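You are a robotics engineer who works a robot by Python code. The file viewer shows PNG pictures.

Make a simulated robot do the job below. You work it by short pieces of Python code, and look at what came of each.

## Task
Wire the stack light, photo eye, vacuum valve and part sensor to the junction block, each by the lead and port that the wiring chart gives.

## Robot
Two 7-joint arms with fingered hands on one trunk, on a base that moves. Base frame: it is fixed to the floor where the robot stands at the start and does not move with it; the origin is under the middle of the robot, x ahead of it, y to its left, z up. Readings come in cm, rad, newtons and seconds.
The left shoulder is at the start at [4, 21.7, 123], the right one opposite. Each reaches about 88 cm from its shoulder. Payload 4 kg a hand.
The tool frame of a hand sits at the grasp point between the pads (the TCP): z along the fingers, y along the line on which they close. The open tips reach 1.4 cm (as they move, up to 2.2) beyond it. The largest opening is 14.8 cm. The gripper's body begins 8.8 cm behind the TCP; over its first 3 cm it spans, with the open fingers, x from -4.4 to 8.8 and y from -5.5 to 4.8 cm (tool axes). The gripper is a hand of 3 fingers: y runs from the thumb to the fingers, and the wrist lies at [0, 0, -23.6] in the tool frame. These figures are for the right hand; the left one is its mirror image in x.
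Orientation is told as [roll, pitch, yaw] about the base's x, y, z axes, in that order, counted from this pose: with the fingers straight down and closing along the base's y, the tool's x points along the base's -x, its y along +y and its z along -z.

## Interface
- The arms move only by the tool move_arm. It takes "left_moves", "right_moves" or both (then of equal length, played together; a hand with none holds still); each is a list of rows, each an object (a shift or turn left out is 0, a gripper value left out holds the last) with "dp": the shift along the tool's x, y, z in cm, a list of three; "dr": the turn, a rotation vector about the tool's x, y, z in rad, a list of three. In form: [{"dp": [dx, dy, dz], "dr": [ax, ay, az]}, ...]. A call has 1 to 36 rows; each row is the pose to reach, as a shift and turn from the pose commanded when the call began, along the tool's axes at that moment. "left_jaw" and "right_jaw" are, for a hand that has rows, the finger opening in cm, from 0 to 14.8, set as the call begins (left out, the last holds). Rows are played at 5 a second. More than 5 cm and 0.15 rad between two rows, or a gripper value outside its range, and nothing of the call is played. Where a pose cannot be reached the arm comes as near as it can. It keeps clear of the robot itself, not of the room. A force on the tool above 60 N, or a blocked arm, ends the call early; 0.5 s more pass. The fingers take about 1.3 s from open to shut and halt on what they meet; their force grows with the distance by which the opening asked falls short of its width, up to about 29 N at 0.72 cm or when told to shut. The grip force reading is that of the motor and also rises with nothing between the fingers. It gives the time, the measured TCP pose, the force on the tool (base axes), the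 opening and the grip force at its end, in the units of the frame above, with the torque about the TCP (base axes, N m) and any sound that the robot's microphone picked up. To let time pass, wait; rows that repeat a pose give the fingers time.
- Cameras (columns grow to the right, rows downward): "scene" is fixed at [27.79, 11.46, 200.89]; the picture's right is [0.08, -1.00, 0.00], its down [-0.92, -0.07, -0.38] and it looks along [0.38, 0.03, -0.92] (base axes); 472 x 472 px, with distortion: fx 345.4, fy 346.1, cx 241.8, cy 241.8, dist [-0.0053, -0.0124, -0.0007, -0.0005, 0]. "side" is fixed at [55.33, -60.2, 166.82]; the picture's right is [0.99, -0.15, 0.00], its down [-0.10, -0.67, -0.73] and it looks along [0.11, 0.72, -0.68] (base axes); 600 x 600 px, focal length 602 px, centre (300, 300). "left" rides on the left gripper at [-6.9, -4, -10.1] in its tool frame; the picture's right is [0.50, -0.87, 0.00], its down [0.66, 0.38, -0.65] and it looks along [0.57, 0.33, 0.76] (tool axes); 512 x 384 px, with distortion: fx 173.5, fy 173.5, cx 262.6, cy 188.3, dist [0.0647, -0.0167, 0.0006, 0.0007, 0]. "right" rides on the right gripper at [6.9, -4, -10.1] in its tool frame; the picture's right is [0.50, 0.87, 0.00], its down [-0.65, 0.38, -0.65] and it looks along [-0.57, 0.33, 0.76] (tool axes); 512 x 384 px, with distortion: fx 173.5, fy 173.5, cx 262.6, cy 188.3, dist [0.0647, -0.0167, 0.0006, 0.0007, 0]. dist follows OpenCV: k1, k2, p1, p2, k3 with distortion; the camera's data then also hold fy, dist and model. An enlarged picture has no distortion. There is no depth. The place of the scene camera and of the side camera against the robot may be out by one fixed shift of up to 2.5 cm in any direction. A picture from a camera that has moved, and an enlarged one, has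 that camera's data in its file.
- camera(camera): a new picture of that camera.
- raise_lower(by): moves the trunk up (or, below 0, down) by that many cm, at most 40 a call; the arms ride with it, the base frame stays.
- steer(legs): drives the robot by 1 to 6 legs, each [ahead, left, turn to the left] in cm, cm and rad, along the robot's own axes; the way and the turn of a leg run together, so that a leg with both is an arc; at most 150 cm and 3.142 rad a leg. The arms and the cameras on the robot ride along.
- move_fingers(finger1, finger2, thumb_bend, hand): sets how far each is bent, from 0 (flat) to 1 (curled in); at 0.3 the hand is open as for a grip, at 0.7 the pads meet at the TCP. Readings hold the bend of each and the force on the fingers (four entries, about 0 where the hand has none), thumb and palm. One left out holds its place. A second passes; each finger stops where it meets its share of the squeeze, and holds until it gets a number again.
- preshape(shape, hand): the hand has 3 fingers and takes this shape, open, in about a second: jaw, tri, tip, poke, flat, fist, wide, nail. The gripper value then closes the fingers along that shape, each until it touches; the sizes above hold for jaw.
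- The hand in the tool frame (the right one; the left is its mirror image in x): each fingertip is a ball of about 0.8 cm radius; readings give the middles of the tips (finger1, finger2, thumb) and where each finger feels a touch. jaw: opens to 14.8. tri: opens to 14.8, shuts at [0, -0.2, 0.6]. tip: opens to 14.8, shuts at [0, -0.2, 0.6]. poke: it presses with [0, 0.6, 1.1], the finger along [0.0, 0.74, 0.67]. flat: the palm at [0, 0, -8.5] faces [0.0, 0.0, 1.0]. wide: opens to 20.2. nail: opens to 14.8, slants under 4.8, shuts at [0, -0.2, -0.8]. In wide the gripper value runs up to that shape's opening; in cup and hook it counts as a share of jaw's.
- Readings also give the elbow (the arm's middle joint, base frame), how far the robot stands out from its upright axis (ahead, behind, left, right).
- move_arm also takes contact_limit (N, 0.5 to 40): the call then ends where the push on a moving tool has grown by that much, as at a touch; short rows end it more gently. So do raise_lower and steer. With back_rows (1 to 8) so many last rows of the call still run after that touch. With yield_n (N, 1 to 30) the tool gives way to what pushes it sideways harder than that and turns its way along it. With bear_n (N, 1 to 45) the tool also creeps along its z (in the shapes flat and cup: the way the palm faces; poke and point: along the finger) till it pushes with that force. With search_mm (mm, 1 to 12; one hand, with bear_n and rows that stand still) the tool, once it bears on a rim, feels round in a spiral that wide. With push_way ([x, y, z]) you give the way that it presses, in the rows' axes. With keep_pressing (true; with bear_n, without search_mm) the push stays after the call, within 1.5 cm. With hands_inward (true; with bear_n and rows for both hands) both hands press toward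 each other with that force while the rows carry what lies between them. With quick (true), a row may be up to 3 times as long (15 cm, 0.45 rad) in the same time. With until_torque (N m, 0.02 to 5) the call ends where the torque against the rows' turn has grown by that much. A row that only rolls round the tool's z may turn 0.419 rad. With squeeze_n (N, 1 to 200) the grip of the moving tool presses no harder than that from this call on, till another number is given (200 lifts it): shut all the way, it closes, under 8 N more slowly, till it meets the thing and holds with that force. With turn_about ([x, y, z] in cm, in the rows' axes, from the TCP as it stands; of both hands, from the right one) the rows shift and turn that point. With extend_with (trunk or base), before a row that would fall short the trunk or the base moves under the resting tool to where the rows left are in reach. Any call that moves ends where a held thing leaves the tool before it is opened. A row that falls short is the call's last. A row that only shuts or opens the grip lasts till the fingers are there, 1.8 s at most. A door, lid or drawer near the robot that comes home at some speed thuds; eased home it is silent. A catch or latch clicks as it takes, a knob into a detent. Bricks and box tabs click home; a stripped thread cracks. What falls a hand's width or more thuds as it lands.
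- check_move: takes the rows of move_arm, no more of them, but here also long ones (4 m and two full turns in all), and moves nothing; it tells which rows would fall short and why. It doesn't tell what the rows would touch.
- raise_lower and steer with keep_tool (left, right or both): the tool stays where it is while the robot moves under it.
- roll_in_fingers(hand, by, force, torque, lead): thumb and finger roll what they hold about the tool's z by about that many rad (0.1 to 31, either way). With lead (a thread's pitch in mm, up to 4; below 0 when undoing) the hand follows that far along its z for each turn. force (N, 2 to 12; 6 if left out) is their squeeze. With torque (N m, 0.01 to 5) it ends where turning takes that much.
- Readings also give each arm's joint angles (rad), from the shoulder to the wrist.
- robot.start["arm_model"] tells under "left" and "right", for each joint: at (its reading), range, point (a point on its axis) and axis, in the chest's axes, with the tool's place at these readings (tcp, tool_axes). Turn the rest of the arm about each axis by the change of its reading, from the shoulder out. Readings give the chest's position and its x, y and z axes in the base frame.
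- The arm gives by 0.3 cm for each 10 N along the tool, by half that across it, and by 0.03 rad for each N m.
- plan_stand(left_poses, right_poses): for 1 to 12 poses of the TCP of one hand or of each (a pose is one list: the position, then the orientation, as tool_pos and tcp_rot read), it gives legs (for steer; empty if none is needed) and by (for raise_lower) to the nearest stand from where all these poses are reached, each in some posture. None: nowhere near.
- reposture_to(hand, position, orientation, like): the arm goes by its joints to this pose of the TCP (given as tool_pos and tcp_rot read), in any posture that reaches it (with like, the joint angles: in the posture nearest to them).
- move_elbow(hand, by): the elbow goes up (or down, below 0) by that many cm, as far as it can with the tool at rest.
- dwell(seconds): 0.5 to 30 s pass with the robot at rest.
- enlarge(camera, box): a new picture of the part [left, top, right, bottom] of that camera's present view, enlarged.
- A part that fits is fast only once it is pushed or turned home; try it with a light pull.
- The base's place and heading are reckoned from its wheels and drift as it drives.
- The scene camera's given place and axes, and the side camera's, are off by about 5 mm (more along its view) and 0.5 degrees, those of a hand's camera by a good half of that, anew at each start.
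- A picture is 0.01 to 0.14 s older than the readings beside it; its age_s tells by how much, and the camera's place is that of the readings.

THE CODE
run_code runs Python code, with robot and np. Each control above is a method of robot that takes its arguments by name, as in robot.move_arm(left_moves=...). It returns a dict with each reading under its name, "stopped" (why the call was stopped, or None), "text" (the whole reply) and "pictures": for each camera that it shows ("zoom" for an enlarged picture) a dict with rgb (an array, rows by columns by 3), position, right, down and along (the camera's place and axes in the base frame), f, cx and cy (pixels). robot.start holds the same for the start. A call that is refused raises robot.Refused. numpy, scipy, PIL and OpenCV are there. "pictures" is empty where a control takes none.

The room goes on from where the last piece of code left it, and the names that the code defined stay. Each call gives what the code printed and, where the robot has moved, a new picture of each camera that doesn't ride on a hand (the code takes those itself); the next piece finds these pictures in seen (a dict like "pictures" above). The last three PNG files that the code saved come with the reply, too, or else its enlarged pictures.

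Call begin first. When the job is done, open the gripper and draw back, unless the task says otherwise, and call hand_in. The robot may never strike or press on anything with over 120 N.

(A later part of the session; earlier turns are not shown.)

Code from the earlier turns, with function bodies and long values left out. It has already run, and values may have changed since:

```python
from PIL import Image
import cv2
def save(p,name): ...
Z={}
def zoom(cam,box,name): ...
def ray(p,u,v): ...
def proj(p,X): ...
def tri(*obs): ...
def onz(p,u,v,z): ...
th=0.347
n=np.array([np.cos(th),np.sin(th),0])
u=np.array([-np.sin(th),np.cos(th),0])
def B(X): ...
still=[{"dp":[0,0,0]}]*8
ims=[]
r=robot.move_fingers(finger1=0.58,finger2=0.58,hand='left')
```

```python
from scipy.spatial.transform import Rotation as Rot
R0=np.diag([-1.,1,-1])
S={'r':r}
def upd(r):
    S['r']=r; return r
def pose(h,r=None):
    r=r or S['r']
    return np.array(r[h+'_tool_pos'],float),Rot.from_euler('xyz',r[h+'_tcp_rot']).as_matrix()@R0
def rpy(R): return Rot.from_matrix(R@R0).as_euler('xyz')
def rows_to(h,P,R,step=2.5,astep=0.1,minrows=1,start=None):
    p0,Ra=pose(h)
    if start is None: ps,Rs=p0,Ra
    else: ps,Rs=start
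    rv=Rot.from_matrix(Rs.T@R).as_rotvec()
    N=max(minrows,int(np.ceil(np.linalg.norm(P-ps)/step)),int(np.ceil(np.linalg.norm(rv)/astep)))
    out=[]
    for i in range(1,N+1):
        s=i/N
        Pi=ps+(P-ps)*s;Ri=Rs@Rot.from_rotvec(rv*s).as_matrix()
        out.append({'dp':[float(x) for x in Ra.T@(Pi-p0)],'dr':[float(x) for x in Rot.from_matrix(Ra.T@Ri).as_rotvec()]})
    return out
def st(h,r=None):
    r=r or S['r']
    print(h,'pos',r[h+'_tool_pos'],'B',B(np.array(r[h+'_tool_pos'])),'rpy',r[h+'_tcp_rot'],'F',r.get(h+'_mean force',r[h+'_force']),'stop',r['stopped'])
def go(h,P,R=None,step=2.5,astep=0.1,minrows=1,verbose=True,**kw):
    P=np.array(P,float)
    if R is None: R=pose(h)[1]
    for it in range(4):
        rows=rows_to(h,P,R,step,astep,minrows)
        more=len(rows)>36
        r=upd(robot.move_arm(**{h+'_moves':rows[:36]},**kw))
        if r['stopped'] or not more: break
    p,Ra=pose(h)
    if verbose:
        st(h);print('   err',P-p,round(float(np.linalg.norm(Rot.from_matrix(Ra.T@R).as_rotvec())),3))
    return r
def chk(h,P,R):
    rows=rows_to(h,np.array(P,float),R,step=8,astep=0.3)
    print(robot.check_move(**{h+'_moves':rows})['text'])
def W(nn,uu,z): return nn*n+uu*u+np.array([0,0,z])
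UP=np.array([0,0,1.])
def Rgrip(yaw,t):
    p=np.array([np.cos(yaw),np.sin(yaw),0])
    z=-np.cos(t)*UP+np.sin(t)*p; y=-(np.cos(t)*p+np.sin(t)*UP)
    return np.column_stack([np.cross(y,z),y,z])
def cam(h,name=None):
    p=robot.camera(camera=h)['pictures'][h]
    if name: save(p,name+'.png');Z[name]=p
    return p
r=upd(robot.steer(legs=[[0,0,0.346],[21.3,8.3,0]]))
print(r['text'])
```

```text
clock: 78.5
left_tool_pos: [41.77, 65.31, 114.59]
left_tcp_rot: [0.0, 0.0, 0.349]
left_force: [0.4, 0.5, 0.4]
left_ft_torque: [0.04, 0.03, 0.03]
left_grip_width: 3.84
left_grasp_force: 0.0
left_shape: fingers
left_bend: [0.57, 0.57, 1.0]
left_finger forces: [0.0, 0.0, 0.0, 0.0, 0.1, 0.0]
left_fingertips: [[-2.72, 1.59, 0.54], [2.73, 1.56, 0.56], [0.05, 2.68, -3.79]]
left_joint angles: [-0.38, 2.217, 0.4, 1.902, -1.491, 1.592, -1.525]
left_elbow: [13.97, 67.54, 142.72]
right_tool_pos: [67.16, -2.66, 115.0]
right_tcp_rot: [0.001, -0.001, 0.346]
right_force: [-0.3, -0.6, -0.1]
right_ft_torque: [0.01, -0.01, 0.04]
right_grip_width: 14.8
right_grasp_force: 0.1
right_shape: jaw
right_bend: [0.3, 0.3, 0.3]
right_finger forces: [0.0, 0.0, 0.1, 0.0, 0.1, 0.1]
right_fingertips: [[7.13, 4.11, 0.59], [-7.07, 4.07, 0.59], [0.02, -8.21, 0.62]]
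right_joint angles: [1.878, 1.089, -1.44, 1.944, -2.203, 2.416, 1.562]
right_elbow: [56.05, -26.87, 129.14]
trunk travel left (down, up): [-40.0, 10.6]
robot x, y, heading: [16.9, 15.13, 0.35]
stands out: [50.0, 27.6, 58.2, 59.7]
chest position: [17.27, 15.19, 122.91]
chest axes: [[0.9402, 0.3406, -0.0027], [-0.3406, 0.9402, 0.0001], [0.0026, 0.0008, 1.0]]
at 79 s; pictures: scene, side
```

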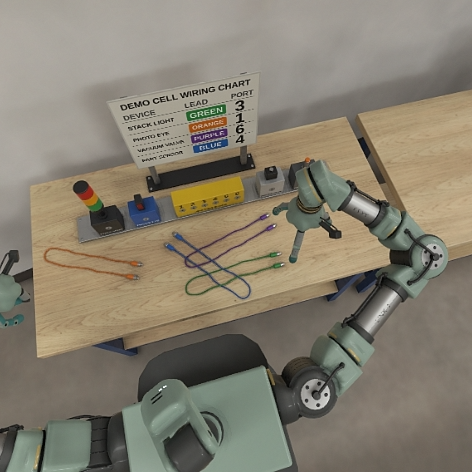

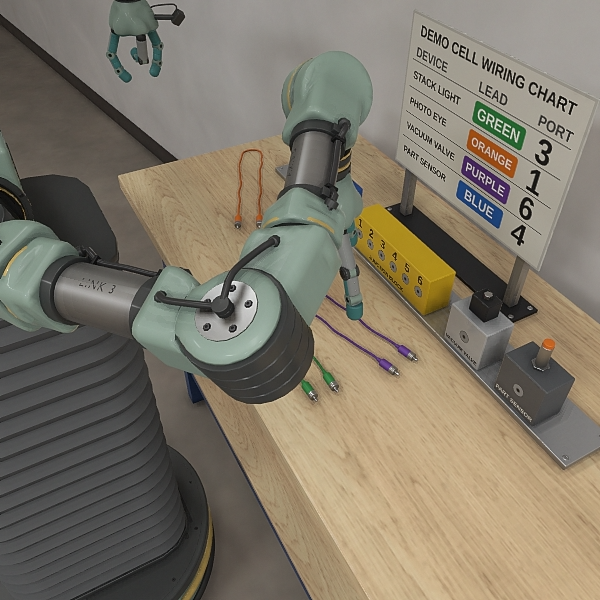

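```python
go('right',W(36,-28,112))
sc2=zoom('scene',[100,240,160,300],'a')
sd2=zoom('side',[215,185,285,255],'b')
print(S['r']['right_joint angles'],S['r']['right_elbow'])
T=np.radians(35)
chk('left',W(73,28,100),Rgrip(th-2.0,T))
chk('left',W(87,19,93),Rgrip(th,T))
```

```text
right pos [50.43, -10.81, 112.93] B [ 43.75 -27.32 112.93] rpy [0.001, 0.001, 0.346] F [-0.4, 0.3, -0.3] stop None
   err [-7.05 -3.28 -0.93] 0.002
[1.883, 1.492, -1.222, 2.517, -1.96, 2.473, 1.74] [45.33, -36.23, 125.72]
left hand would fall short: row 4 (row 4: joint 1, 2 at its end (1 is at the shoulder); short by 0.6 cm and 0.017 rad; another posture of the arm reaches the last pose; with extend_with the robot looks for a place from which the rows are in reach)
left fingertips at the last pose, as now bent (base frame): [[61.9, 51.9, 98.6], [56.4, 52.4, 98.6], [59.5, 55.6, 101.5]]
left hand would fall short: row 5, 6 (row 5: joint 1, 2 at its end (1 is at the shoulder); short by 4.5 cm and 0.175 rad; another posture of the arm reaches the last pose; with extend_with the robot looks for a place from which the rows are in reach)
left fingertips at the last pose, as now bent (base frame): [[73.6, 49.7, 91.6], [75.4, 44.5, 91.6], [71.2, 46.0, 94.5]]
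at 81 s; pictures: scene, side, a.png, b.png
```

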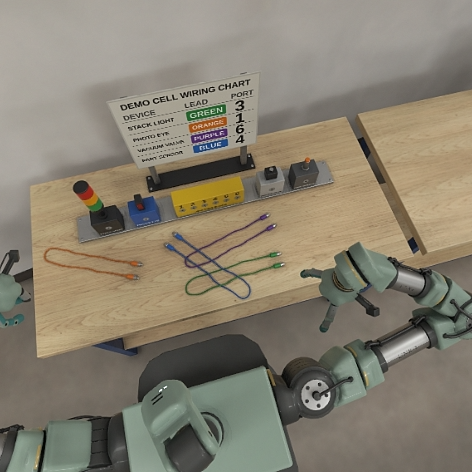

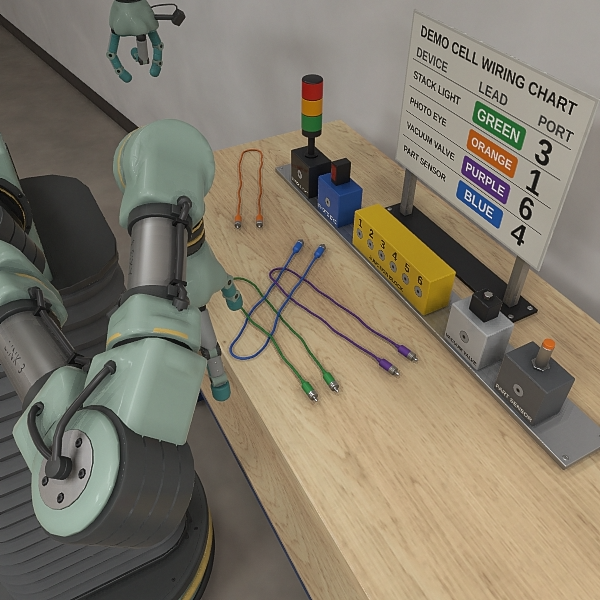

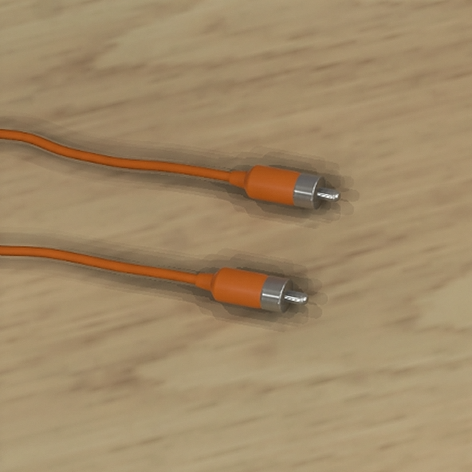

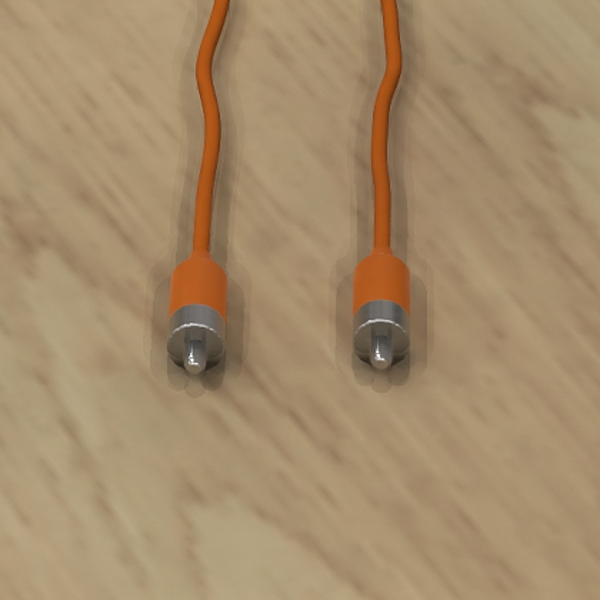

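```python
from scipy.optimize import least_squares
AM=robot.start['arm_model']
def chest(r=None):
    r=r or S['r']; return np.array(r['chest position']),np.array(r['chest axes']).T
def fk(h,q,ch=None):
    m=AM[h];Rm=np.eye(3);t=np.zeros(3);js=[]
    for i in range(7):
        pt=np.array(m['point'][i]);ax=np.array(m['axis'][i]);ax=ax/np.linalg.norm(ax)
        js.append(Rm@pt+t)
        Ri=Rot.from_rotvec(ax*(q[i]-m['at'][i])).as_matrix()
        t=t+Rm@(pt-Ri@pt);Rm=Rm@Ri
    c,C=ch or chest()
    return C@(Rm@np.array(m['tcp'])+t)+c, C@Rm@np.array(m['tool_axes']).T,[C@j+c for j in js]
for h in ['left','right']:
    p,Rr,js=fk(h,S['r'][h+'_joint angles']);print(p-pose(h)[0],Rot.from_matrix(Rr.T@pose(h)[1]).as_rotvec(),js[3])
def ik(h,P,R,q0,ch=None,w=0.02):
    rg=np.array(AM[h]['range']);mid=rg.mean(1);half=(rg[:,1]-rg[:,0])/2
    def f(q):
        p,Rr,js=fk(h,q,ch)
        return np.r_[p-P,30*Rot.from_matrix(Rr.T@R).as_rotvec(),w*(q-q0),0.3*((q-mid)/half)**4]
    s=least_squares(f,np.clip(q0,rg[:,0]+.01,rg[:,1]-.01),bounds=(rg[:,0],rg[:,1]))
    return s.x,np.linalg.norm(s.fun[:6]),fk(h,s.x,ch)[2][3]
oA=[tri((sc2,214,284),(sd2,200,265))[0],tri((sc2,306,298),(sd2,194,367))[0]]
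oB=[tri((sc2,246,181),(sd2,382,262))[0],tri((sc2,338,195),(sd2,381,363))[0]]
for o in (oA,oB):
    d=o[1]-o[0];print(B(o[0]),B(o[1]),np.linalg.norm(d),np.arctan2(d[1],d[0])-th)
rng=np.random.default_rng(0)
rg=np.array(AM['left']['range'])
sols=[]
for k in range(25):
    q,e,el=ik('left',W(73,28,89),Rgrip(th-2.05,T),rng.uniform(rg[:,0],rg[:,1]))
    if e<0.3 and not any(np.abs(q-s).max()<0.3 for s in sols):
        sols.append(q);print(q,round(e,2),B(el))
        q2=q
        for s in np.linspace(0,1,6)[1:]:
            q2,e,el=ik('left',W(73+14*s,28-9*s,95),Rgrip(th-2.05*(1-s),T),q2,w=0.2)
        print('    ->',q2,round(e,2),B(el))
```

```text
[-0.46 -0.12  0.18] [-0.  0.  0.] [ 14.07  67.29 143.25]
[-0.49 -0.18  0.19] [-0.  0.  0.] [ 45.1  -36.26 125.72]
[72.88 29.6  88.59] [71.17 25.94 88.32] 4.047928445049195 -2.0078181702129454
[77.21 27.6  88.49] [75.47 23.87 88.28] 4.121084075259488 -2.0056933552515477
[ 1.58 -0.24  2.17  1.17 -1.04 -2.    0.87] 0.0 [ 61.01  23.67 121.77]
    -> [ 1.87 -0.4   2.57  1.28 -1.37 -0.67  2.26] 7.47 [ 58.42  17.31 130.72]
[ 1.49 -0.29  1.96  1.17  0.83  2.2   2.57] 0.01 [ 60.53  22.24 119.04]
    -> [ 1.44 -0.4   1.89  2.08  1.26  2.86  3.  ] 27.21 [ 59.26  18.44 117.48]
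[ 1.27  0.67 -1.5   1.17 -1.63  1.67 -2.17] 0.0 [ 54.05  50.53 114.25]
    -> [ 1.54  0.42 -1.8   1.55 -2.59  1.33  0.98] 0.01 [ 59.47  42.19 121.14]
[ 1.08  0.63 -1.1   1.17  2.39 -1.93  2.17] 0.0 [ 53.01  49.51 109.7 ]
    -> [ 1.79  0.34 -2.57  1.27  2.82 -0.13  3.  ] 13.83 [ 59.64  40.64 128.24]
at 81 s; pictures: none, as the robot has not moved
```

```python
P=W(60,40,114);R=Rgrip(th-1.5,T)
q,e,el=ik('left',P,R,np.array([1.4,0.8,-1.5,1.6,-1.8,1.67,-1.5]),w=0.2);print(q,e,B(el))
r=upd(robot.reposture_to(hand='left',position=[float(x) for x in P],orientation=[float(x) for x in rpy(R)],like=[float(x) for x in q]))
st('left');print(r['left_joint angles'],r['left_fingertips'],r['left_shape'])
```

```text
[ 1.61  1.36 -1.28  1.91 -1.53  1.81 -1.44] 0.0012641252519720602 [ 35.31  65.19 124.36]
left pos [42.82, 58.08, 113.86] B [ 60.02  40.06 113.86] rpy [-0.612, 0.002, 0.419] F [-0.3, 0.0, 0.1] stop None
[1.396, 1.363, -1.042, 1.934, -1.583, 1.843, -1.429] [[-2.72, 1.59, 0.54], [2.73, 1.56, 0.56], [0.05, 2.68, -3.79]] fingers
at 86 s; pictures: scene, side
```

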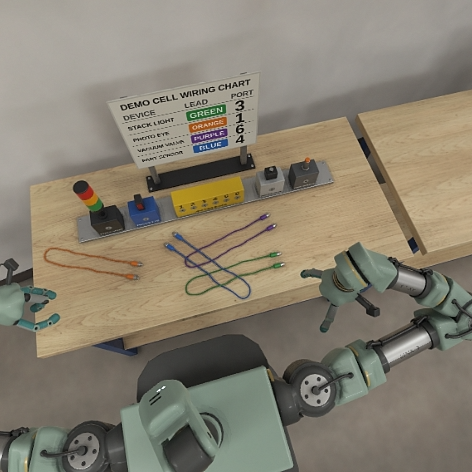

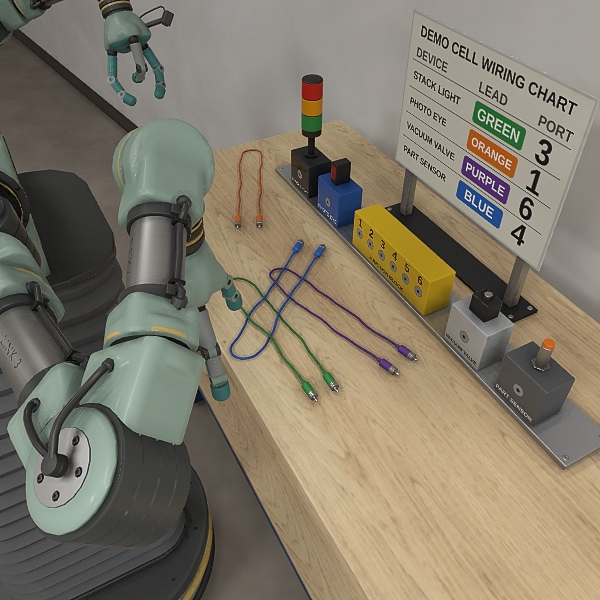

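```python
PIN=np.array([0,0.92,0.6])   # pinch point in tool frame
def tcp_for(X,R,pin=PIN): return X-R@pin
d=oB[1]-oB[0];yawB=np.arctan2(d[1],d[0]);pd=np.array([np.cos(yawB),np.sin(yawB),0])
G=oB[0]+0.9*pd
R=Rgrip(yawB,T)
go('left',tcp_for(G+UP*16,R),R)
go('left',tcp_for(G+UP*8,R),R)
print(S['r']['left_joint angles'],S['r']['trunk travel left (down, up)'])
p=cam('left','a');print(proj(p,G))
print({k:v for k,v in p.items() if k!='rgb'})
def zat(camn,X,half,name=None,base=None):
    base=base or (cam(camn) if camn in('left','right') else robot.start['pictures'][camn])
    x,y=proj(base,X);H,Wd=base['rgb'].shape[:2]
    hx,hy=half*Wd/H,half
    x=min(max(x,hx),Wd-hx);y=min(max(y,hy),H-hy)
    q=robot.enlarge(camera=camn,box=[int(round(x-hx)),int(round(y-hy)),int(round(x+hx)),int(round(y+hy))])['pictures']['zoom']
    if name: save(q,name+'.png');Z[name]=q
    return q
q=zat('left',G,36,'b');print({k:v for k,v in q.items() if k!='rgb'},q['rgb'].shape)
```

```text
left pos [63.16, 50.79, 105.72] B [ 76.67  26.28 105.72] rpy [-0.609, -0.001, -0.083] F [0.5, -0.2, -1.2] stop None
   err [-0.06  0.11 -0.21] 0.005
left pos [63.17, 50.98, 97.55] B [76.74 26.46 97.55] rpy [-0.609, 0.001, -0.093] F [1.4, 0.4, -0.9] stop None
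   err [-0.07 -0.08 -0.04] 0.006
[1.381, 0.62, -1.419, 1.11, -1.698, 1.838, -2.138] [-40.0, 10.6]
[220.88 161.77]
{'position': array([ 70.31,  52.68, 108.23]), 'right': array([-0.56, -0.66,  0.5 ]), 'down': array([-0.59,  0.74,  0.32]), 'along': array([-0.58, -0.11, -0.81]), 'f': 173.5, 'cx': 262.6, 'cy': 188.3, 'fy': 173.5, 'dist': array([ 0.06, -0.02,  0.  ,  0.  ,  0.  ]), 'model': 'radial', 'age_s': 0.105}
{'position': array([ 70.31,  52.68, 108.23]), 'right': array([-0.56, -0.66,  0.5 ]), 'down': array([-0.59,  0.74,  0.32]), 'along': array([-0.58, -0.11, -0.81]), 'f': 930.8, 'cx': 475.7, 'cy': 331.9, 'age_s': 0.105} (384, 512, 3)
at 90 s; pictures: scene, side, a.png, b.png
```

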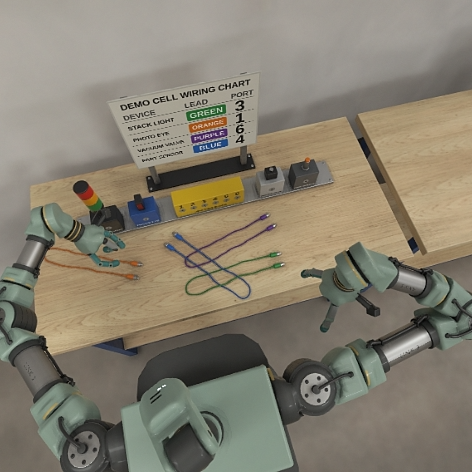

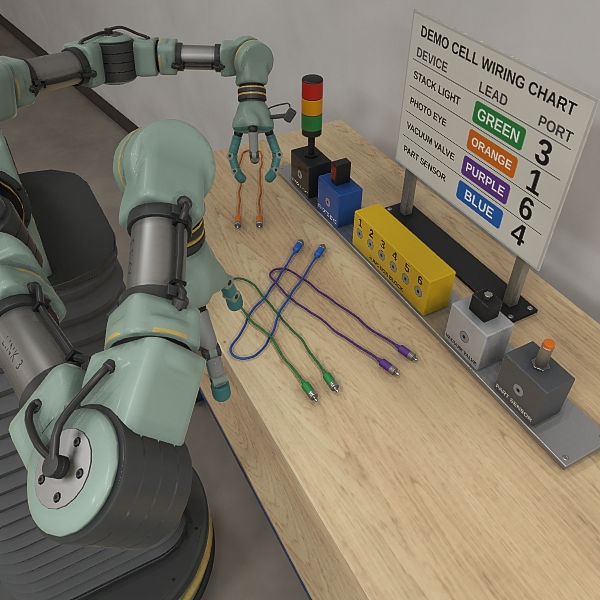

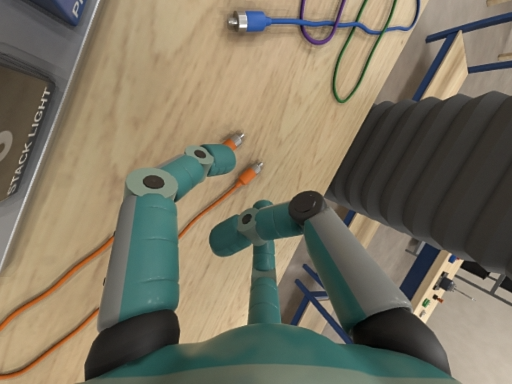

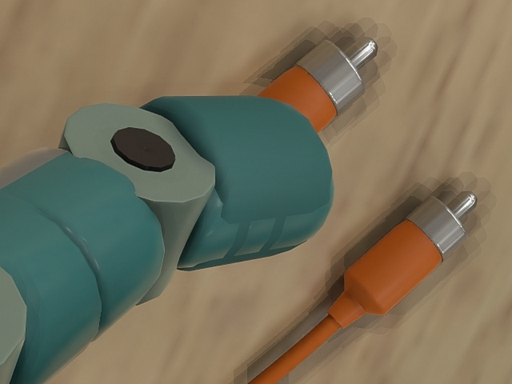

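```python
v0=Z['b']
side=np.cross(UP,pd)
go('left',tcp_for(G+UP*6-side*8,R),R)
v1=zat('left',G+pd*1.5-side*2,45,'a')
go('left',tcp_for(G+UP*6-pd*7,R),R)
v2=zat('left',G+pd*1.5-side*2,40,'b')
```

```text
left pos [54.95, 51.64, 95.44] B [69.24 29.87 95.44] rpy [-0.609, -0.001, -0.092] F [0.3, 0.3, 0.4] stop None
   err [ 0.18 -0.03  0.07] 0.005
left pos [63.89, 57.91, 95.34] B [79.78 32.73 95.34] rpy [-0.616, 0.001, -0.087] F [0.3, 0.4, -1.2] stop None
   err [-0.17 -0.03  0.17] 0.005
at 93 s; pictures: scene, side, a.png, b.png
```

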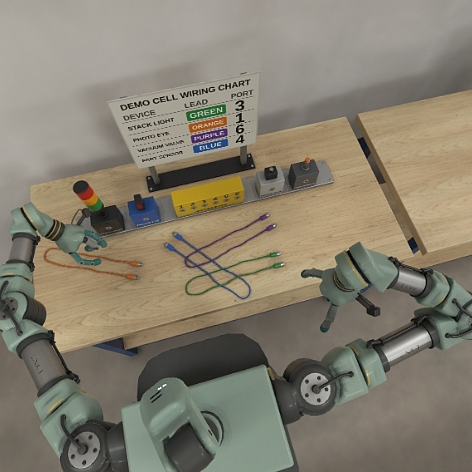

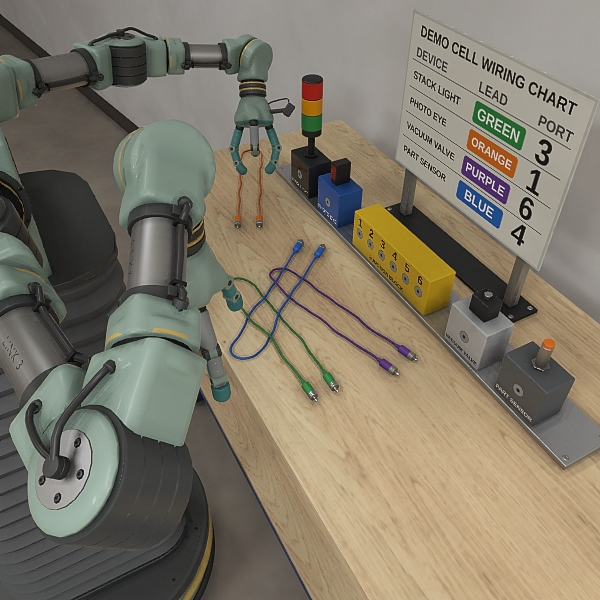

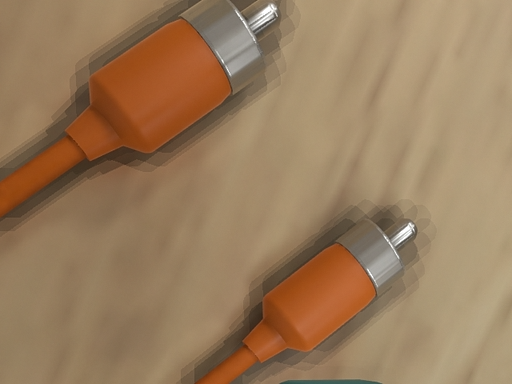

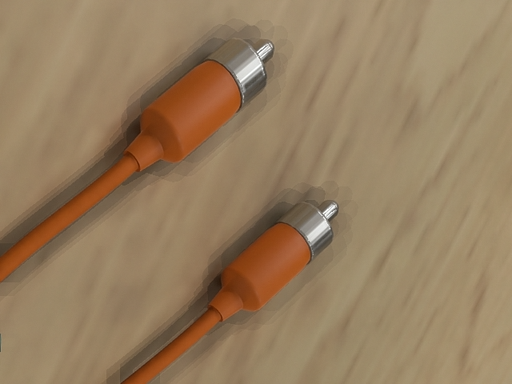

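```python
tB,e=tri((v0,371,47),(v1,271,12),(v2,267,47));print(B(tB),e)
tA,e=tri((v0,470,199),(v1,410,229),(v2,332,207));print(B(tA),e)
bA,e=tri((v0,335,320),(v1,251,355),(v2,217,312));print(B(bA),e)
bB,e=tri((v1,77,145),(v2,133,163));print(B(bB),e)
for t_,b_ in((tA,bA),(tB,bB)):
    d=t_-b_;print(np.linalg.norm(d),np.arctan2(d[1],d[0])-th)
# profile along the axis: s measured back from the pin-tip sphere centre
def axis_s(p,x,y,t_,a_):
    o,d=ray(p,x,y);A=np.column_stack([-a_,-d]);s=np.linalg.lstsq(A,o-t_,rcond=None)[0]
    return round(s[0],2),round(np.linalg.norm(t_-a_*s[0]-o-d*s[1]),2)
aA=(tA-bA)/np.linalg.norm(tA-bA)
for nm,xy in dict(f1=(366,220),f2=(403,268),m1=(335,243),m2=(378,296),r1=(263,299),r2=(307,352),b1=(244,343),b2=(260,364),pin=(406,222),c=(240,349)).items():
    print(nm,axis_s(v1,*xy,tA,aA))
```

```text
[75.11 22.72 87.09] [0.07, 0.05, 0.05]
[70.77 24.85 87.06] [0.08, 0.04, 0.08]
[72.94 29.17 87.15] [0.1, 0.08, 0.07]
[77.25 27.11 87.27] [0.05, 0.05]
4.830078548660975 -2.0361162980609473
4.889438690678216 -2.024651475690291
f1 (np.float64(0.81), np.float64(0.74))
f2 (np.float64(0.76), np.float64(0.56))
m1 (np.float64(1.74), np.float64(0.75))
m2 (np.float64(1.68), np.float64(0.7))
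r1 (np.float64(3.88), np.float64(0.74))
r2 (np.float64(3.87), np.float64(0.69))
b1 (np.float64(4.85), np.float64(0.27))
b2 (np.float64(4.88), np.float64(0.27))
pin (np.float64(0.02), np.float64(0.19))
c (np.float64(5.0), np.float64(0.23))
at 93 s; pictures: none, as the robot has not moved
```

```python
aB=tB-bB;aB[2]=0;aB/=np.linalg.norm(aB);yawB=np.arctan2(aB[1],aB[0])
G=tB-2.9*aB;R=Rgrip(yawB,T)
upd(robot.move_fingers(finger1=0.60,finger2=0.60,hand='left'))
go('left',tcp_for(G+UP*5,R),R)
go('left',tcp_for(G+UP*1.5,R),R,step=1.0)
zat('left',G,45,'a')
r=go('left',tcp_for(G-UP*1.0,R),R,step=0.2,contact_limit=3)
def tips(h):
    p,Ra=pose(h);return [p+Ra@np.array(t) for t in S['r'][h+'_fingertips']]
print([B(t) for t in tips('left')],B(G));print(r['text'])
zat('left',G,45,'b');zat('side',G+UP*3,35,'c')
```

```text
left pos [63.01, 49.45, 92.92] B [76.07 25.07 92.92] rpy [-0.609, -0.001, -0.105] F [-1.4, 0.1, 0.8] stop None
   err [ 0.16 -0.07  0.19] 0.003
left pos [63.38, 49.31, 89.82] B [76.37 24.82 89.82] rpy [-0.609, -0.001, -0.105] F [0.0, -0.3, 0.4] stop None
   err [-0.21  0.07 -0.21] 0.003
left pos [63.36, 49.19, 88.21] B [76.31 24.71 88.21] rpy [-0.611, 0.001, -0.105] F [-1.0, -0.9, 2.5] stop stopped in row 11 (left hand): the force on the tool changed by as much as was asked; the commanded pose now lies on the row's line, as far along as the tool got
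   err [-0.19  0.19 -1.1 ] 0.002
[array([78.68, 24.45, 86.96]), array([74.65, 26.55, 86.99]), array([78.18, 28.66, 89.78])] [76.38 25.33 87.09]
clock: 100.9
left_tool_pos: [63.36, 49.19, 88.21]
left_tcp_rot: [-0.611, 0.001, -0.105]
left_force: [-1.0, -0.9, 2.5]
left_ft_torque: [0.02, 0.02, -0.01]
left_grip_width: 3.63
left_grasp_force: 1.0
left_shape: fingers
left_bend: [0.6, 0.6, 1.0]
left_finger forces: [1.2, 1.6, 0.0, 0.0, 0.0, 0.1]
left_fingertips: [[-2.24, 1.37, 0.56], [2.3, 1.46, 0.47], [0.05, 2.68, -3.79]]
left_touch: [[-1.84, 1.82, 1.52], [1.97, 1.72, 1.5], -]
left_joint angles: [1.25, 0.555, -1.454, 1.023, -1.667, 1.682, -2.176]
left_elbow: [36.61, 62.95, 113.31]
right_tool_pos: [50.43, -10.97, 113.03]
right_tcp_rot: [0.003, 0.001, 0.346]
right_force: [0.4, -0.4, -0.1]
right_ft_torque: [-0.01, -0.03, -0.01]
right_grip_width: 14.8
right_grasp_force: 0.0
right_shape: jaw
right_bend: [0.3, 0.3, 0.3]
right_finger forces: [0.1, 0.1, 0.1, 0.0, 0.0, 0.1]
right_fingertips: [[7.13, 4.11, 0.59], [-7.07, 4.07, 0.59], [0.02, -8.21, 0.62]]
right_joint angles: [1.738, 1.499, -1.087, 2.529, -1.972, 2.473, 1.74]
right_elbow: [45.31, -35.99, 125.71]
left joints allow a turn about the tool's z of: [0.698, -5.236]
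trunk travel left (down, up): [-40.6, 10.0]
robot x, y, heading: [16.89, 15.13, 0.35]
stands out: [66.3, 27.6, 45.1, 64.8]
chest position: [17.52, 15.01, 123.46]
chest axes: [[0.9402, 0.3405, -0.0036], [-0.3405, 0.9402, 0.0011], [0.0037, 0.0002, 1.0]]
stopped in row 11 (left hand): the force on the tool changed by as much as was asked; the commanded pose now lies on the row's line, as far along as the tool got
at 101 s; pictures: scene, side, a.png, b.png, c.png
```

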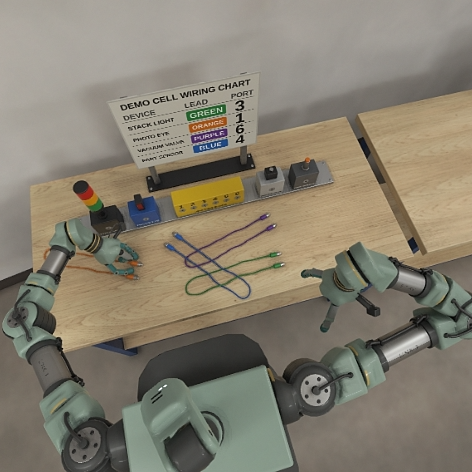

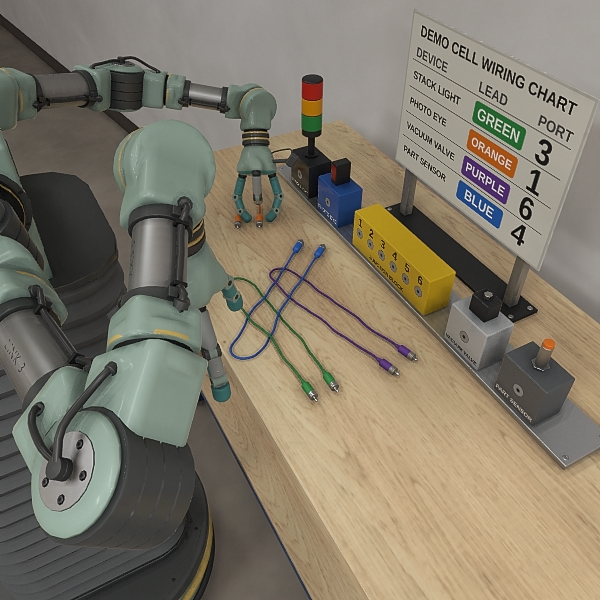

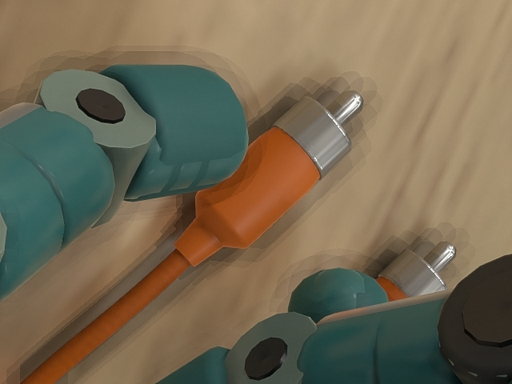

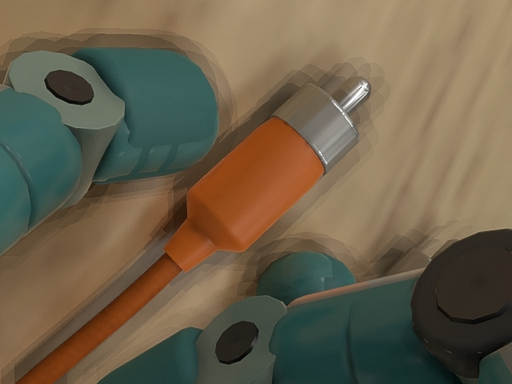

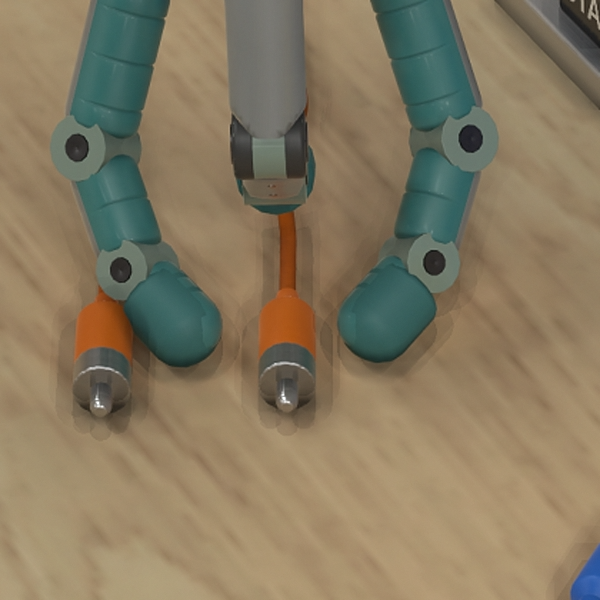

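```python
def nudge(h,v,n_=1,**kw):
    p,Ra=pose(h);v=np.array(v,float)
    return upd(robot.move_arm(**{h+'_moves':[{'dp':[float(x) for x in Ra.T@v*(i+1)/n_]} for i in range(n_)]},**kw))
def fs(h,r=None):
    r=r or S['r'];print('tips',r[h+'_fingertips'][:2],'bend',r[h+'_bend'],'ff',r[h+'_finger forces'],'touch',r.get(h+'_touch'),'grip',r[h+'_grasp_force'],'F',r[h+'_force'],r['stopped'])
nudge('left',UP*0.08+side*0.15);st('left')
for b_ in (0.625,0.65,0.70):
    upd(robot.move_fingers(finger1=b_,finger2=b_,hand='left'));fs('left')
zat('left',G,45,'b');zat('side',G+UP*3,35,'c')
```

```text
left pos [63.42, 49.25, 88.33] B [76.39 24.75 88.33] rpy [-0.608, 0.001, -0.104] F [-0.6, 0.5, 3.1] stop None
tips [[-1.89, 1.13, 0.61], [1.94, 1.08, 0.57]] bend [0.62, 0.62, 0.99] ff [0.0, 0.0, 0.0, 0.0, 0.0, 0.1] touch None grip 0.0 F [0.8, -0.3, -0.5] None
tips [[-1.46, 0.95, 0.59], [1.52, 0.89, 0.65]] bend [0.65, 0.65, 1.0] ff [0.1, 0.1, 0.0, 0.0, 0.0, 0.0] touch None grip 0.0 F [0.0, 0.4, -0.5] None
tips [[-0.9, 0.43, 0.74], [1.04, 0.55, 0.77]] bend [0.67, 0.67, 1.0] ff [11.2, 10.7, 0.0, 0.0, 0.0, 0.0] touch [[-0.61, 0.7, 1.05], [0.56, 0.7, 1.04], None] grip 10.8 F [0.7, -0.6, 3.5] None
at 105 s; pictures: scene, side, b.png, c.png
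```

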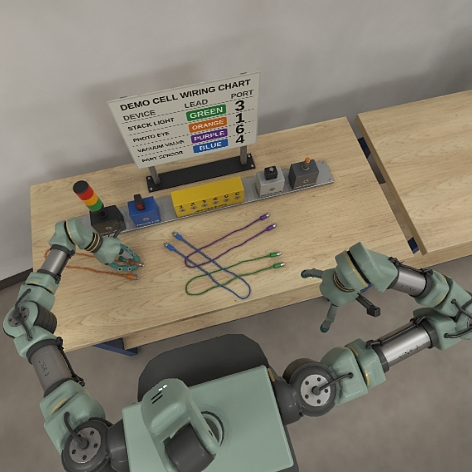

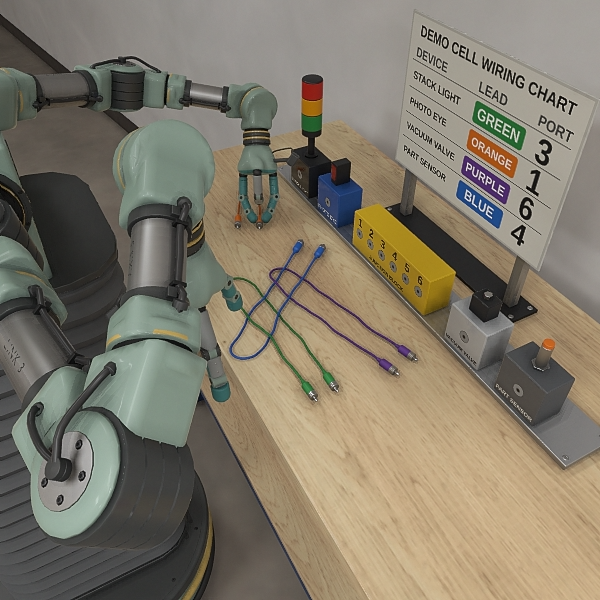

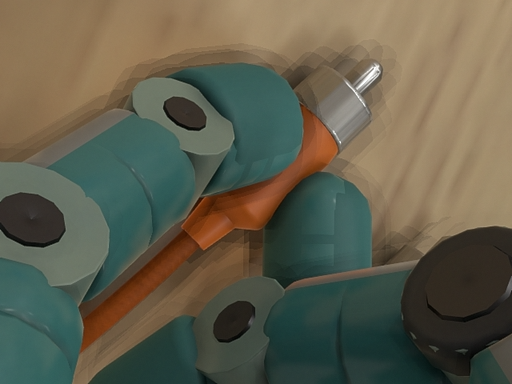

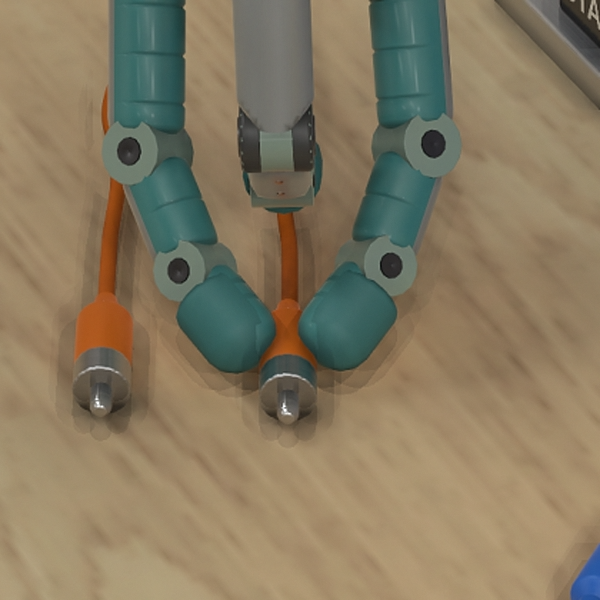

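```python
upd(robot.move_fingers(finger1=0.65,finger2=0.65,hand='left'));fs('left')
nudge('left',-UP*1.2,12,contact_limit=3.5);st('left');fs('left')
zat('side',G+UP*3,35,'a')
for b_ in (0.665,0.68,0.72):
    upd(robot.move_fingers(finger1=b_,finger2=b_,hand='left'));fs('left');st('left')
zat('left',G,45,'b');zat('side',G+UP*3,35,'c')
```

```text
tips [[-1.47, 0.84, 0.62], [1.52, 0.85, 0.55]] bend [0.65, 0.65, 0.99] ff [0.1, 0.0, 0.1, 0.1, 0.0, 0.0] touch None grip 0.1 F [-0.2, 0.4, 0.3] None
left pos [63.38, 49.2, 88.14] B [76.33 24.71 88.14] rpy [-0.62, 0.001, -0.104] F [-1.6, -0.6, 7.2] stop stopped in row 9 (left hand): the force on the tool changed by as much as was asked; the commanded pose now lies on the row's line, as far along as the tool got
tips [[-1.48, 0.98, 0.71], [1.43, 1.04, 0.71]] bend [0.65, 0.65, 1.0] ff [2.7, 4.6, 0.1, 0.0, 0.0, 0.0] touch [[-1.05, 1.27, 1.37], [1.18, 1.33, 1.45], None] grip 3.5 F [-1.6, -0.6, 7.2] stopped in row 9 (left hand): the force on the tool changed by as much as was asked; the commanded pose now lies on the row's line, as far along as the tool got
tips [[-1.41, 0.66, 0.54], [1.45, 0.56, 0.61]] bend [0.66, 0.66, 1.0] ff [1.5, 2.0, 0.1, 0.0, 0.0, 0.0] touch [[-0.77, 0.83, 0.91], [0.78, 0.82, 0.97], None] grip 1.6 F [-0.9, -0.8, 2.1] None
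left pos [63.33, 49.12, 87.74] B [76.26 24.66 87.74] rpy [-0.619, 0.0, -0.105] F [-0.13, -0.45, 1.69] stop None
tips [[-1.18, 0.86, 0.7], [1.32, 0.9, 0.72]] bend [0.66, 0.66, 1.0] ff [7.2, 8.1, 0.0, 0.1, 0.0, 0.1] touch [[-0.71, 0.8, 0.87], [0.83, 0.96, 1.05], None] grip 7.6 F [0.0, -1.0, 4.2] None
left pos [63.46, 49.09, 87.97] B [76.37 24.58 87.97] rpy [-0.619, -0.002, -0.105] F [-0.11, 0.34, 4.4] stop None
tips [[-1.19, 0.33, 0.75], [1.29, 0.25, 0.7]] bend [0.67, 0.67, 1.0] ff [7.5, 7.1, 0.1, 0.0, 0.0, 0.1] touch [[-0.66, 0.27, 0.83], [0.87, 0.4, 1.09], None] grip 7.1 F [0.0, 0.1, -1.3] None
left pos [63.36, 49.22, 87.79] B [76.32 24.74 87.79] rpy [-0.617, 0.001, -0.105] F [0.34, -0.6, 1.33] stop None
at 112 s; pictures: scene, side, a.png, b.png, c.png
```

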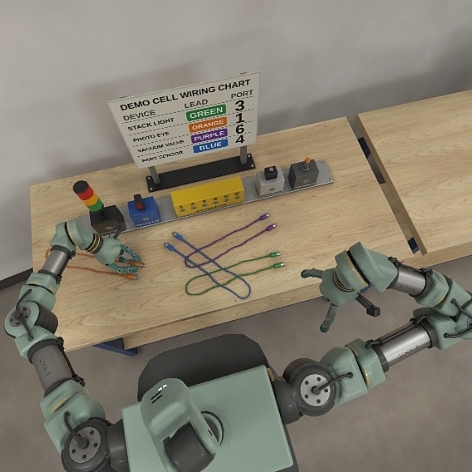

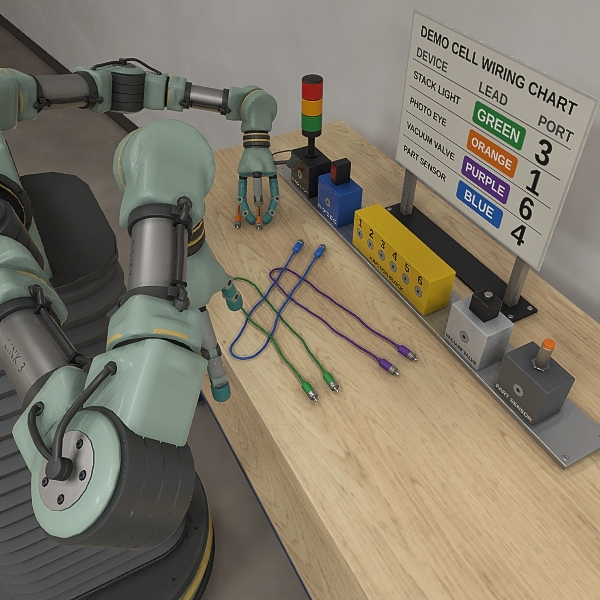

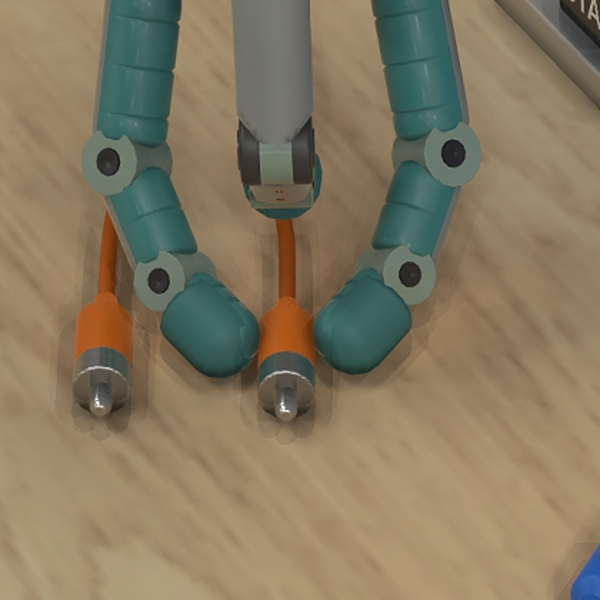

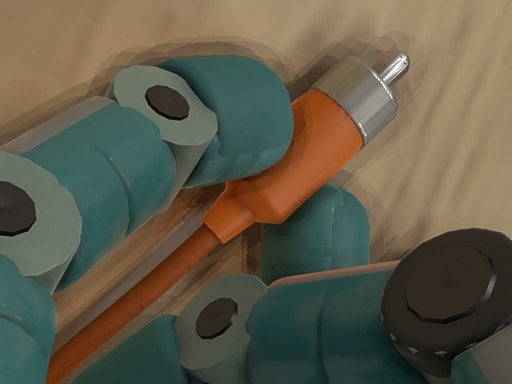

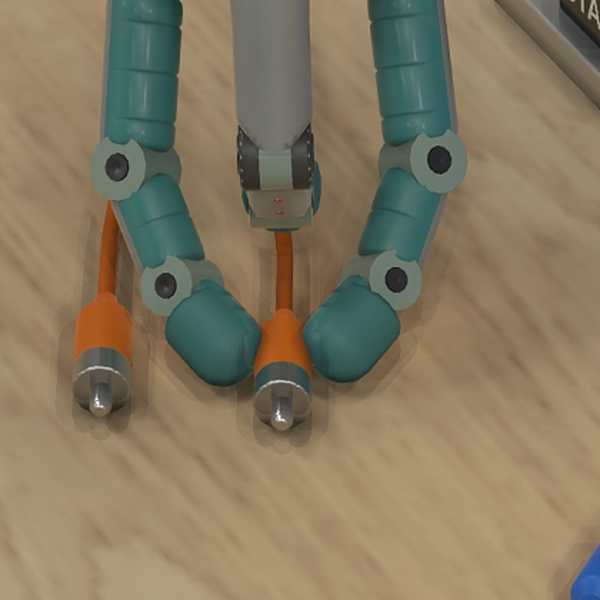

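```python
g0=zat('left',G,45)
BOX=[200,110,320,200]
def hz(h,name=None,box=None):
    q=robot.enlarge(camera=h,box=box or BOX)['pictures']['zoom']
    if name: save(q,name+'.png');Z[name]=q
    return q
h0=hz('left','a')
nudge('left',UP*2,5);st('left');fs('left')
nudge('left',UP*4.5,5);st('left');fs('left')
h1=hz('left','b');zat('side',G+UP*8,35,'c')
```

```text
left pos [63.31, 49.17, 89.85] B [76.26 24.71 89.85] rpy [-0.617, 0.001, -0.104] F [0.3, -0.1, -0.3] stop None
tips [[-1.19, 0.33, 0.75], [1.29, 0.25, 0.7]] bend [0.67, 0.67, 1.0] ff [7.3, 7.1, 0.0, 0.0, 0.0, 0.0] touch [[-0.67, 0.37, 0.86], [0.76, 0.39, 0.86], None] grip 7.1 F [0.3, -0.1, -0.3] None
left pos [63.44, 49.24, 94.24] B [76.4  24.73 94.24] rpy [-0.617, 0.001, -0.104] F [0.1, 0.5, 0.6] stop None
tips [[-1.19, 0.33, 0.75], [1.29, 0.25, 0.7]] bend [0.67, 0.67, 1.0] ff [7.3, 7.0, 0.0, 0.0, 0.0, 0.0] touch [[-0.68, 0.44, 0.83], [0.82, 0.46, 0.9], None] grip 7.0 F [0.1, 0.5, 0.6] None
at 115 s; pictures: scene, side, a.png, b.png, c.png
```

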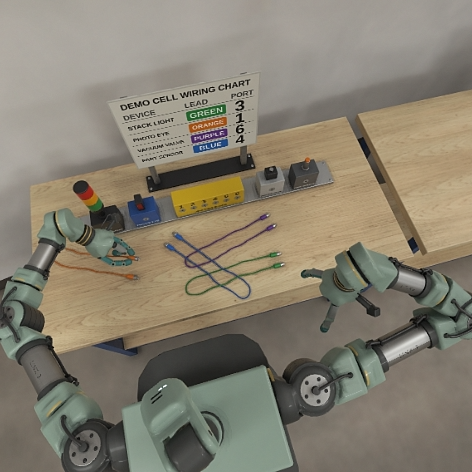

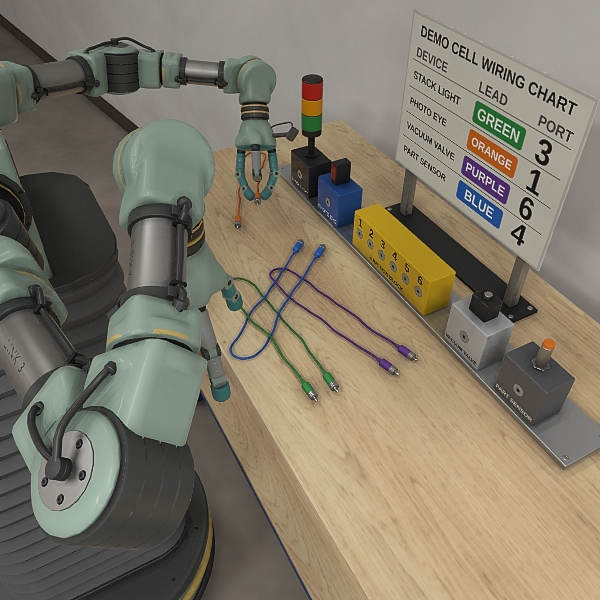

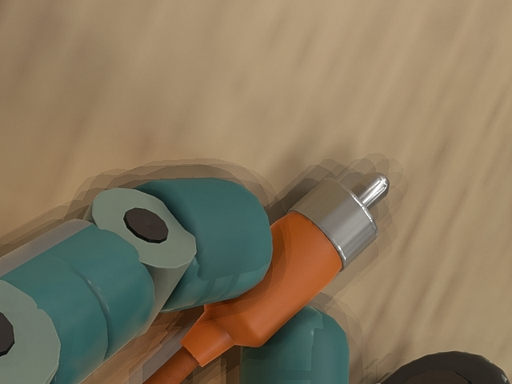

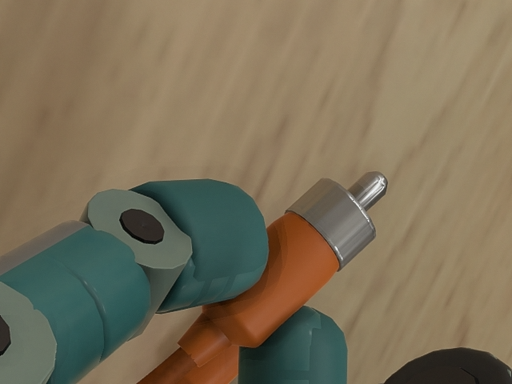

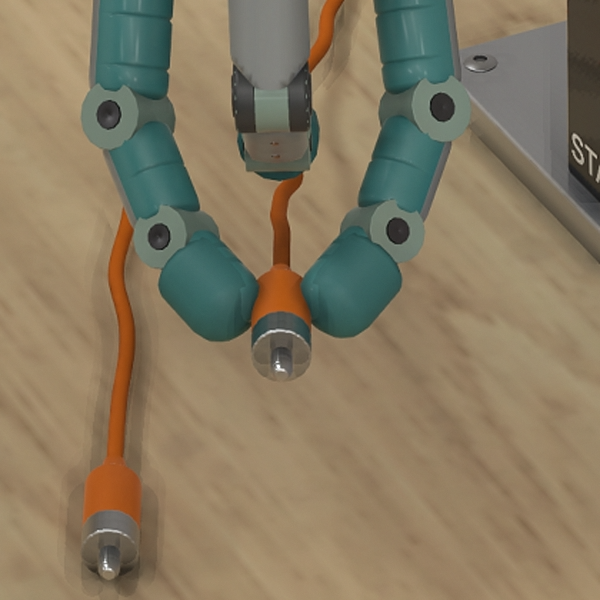

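```python
OFF=np.array([-0.4,-1.1,-1.6])   # bench coords: arm frame minus fixed cameras
SOCKF=dict(stack=(89.92,32.3,92.95),photo=(89.92,19.25,92.95),p1=(89.92,6.35,92.88),p3=(89.92,-1.62,92.88),p4=(89.92,-5.6,92.85),p6=(89.92,-13.56,92.8),vac=(89.92,-26.56,92.75),sens=(89.92,-39.55,92.7))
SOCK={k:W(*(np.array(v)+OFF)) for k,v in SOCKF.items()}
TIP=np.array([0.05,-2.47,2.88])
Rin=Rgrip(th,T)
mid=tcp_for(W(79,21,94),Rgrip(th-1.0,T))
go('left',mid,Rgrip(th-1.0,T),step=1.5,astep=0.07)
go('left',tcp_for(SOCK['photo']-3*n,Rin,TIP),Rin,step=1.5,astep=0.07)
fs('left');print(S['r']['left_joint angles'])
cam('left','a');hz('left','b',[220,70,380,190]);zat('side',SOCK['photo']-2*n+UP*1.6,25,'c')
```

```text
left pos [67.32, 46.45, 95.18] B [79.1  20.79 95.18] rpy [-0.607, 0.0, 0.912] F [0.0, 0.5, -0.2] stop None
   err [ 0.15 -0.08 -0.16] 0.007
left pos [71.87, 45.06, 92.13] B [82.91 17.93 92.13] rpy [-0.611, 0.0, 1.923] F [-0.3, -0.2, 0.3] stop None
   err [-0.15  0.23  0.16] 0.005
tips [[-1.19, 0.33, 0.75], [1.29, 0.25, 0.7]] bend [0.67, 0.67, 1.0] ff [6.9, 6.8, 0.0, 0.1, 0.0, 0.1] touch [[-0.68, 0.38, 0.78], [0.66, 0.41, 0.9], None] grip 6.6 F [-0.3, -0.2, 0.3] None
[1.34, 0.461, -1.621, 1.719, -2.866, 1.557, 0.944]
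at 122 s; pictures: scene, side, a.png, b.png, c.png
```

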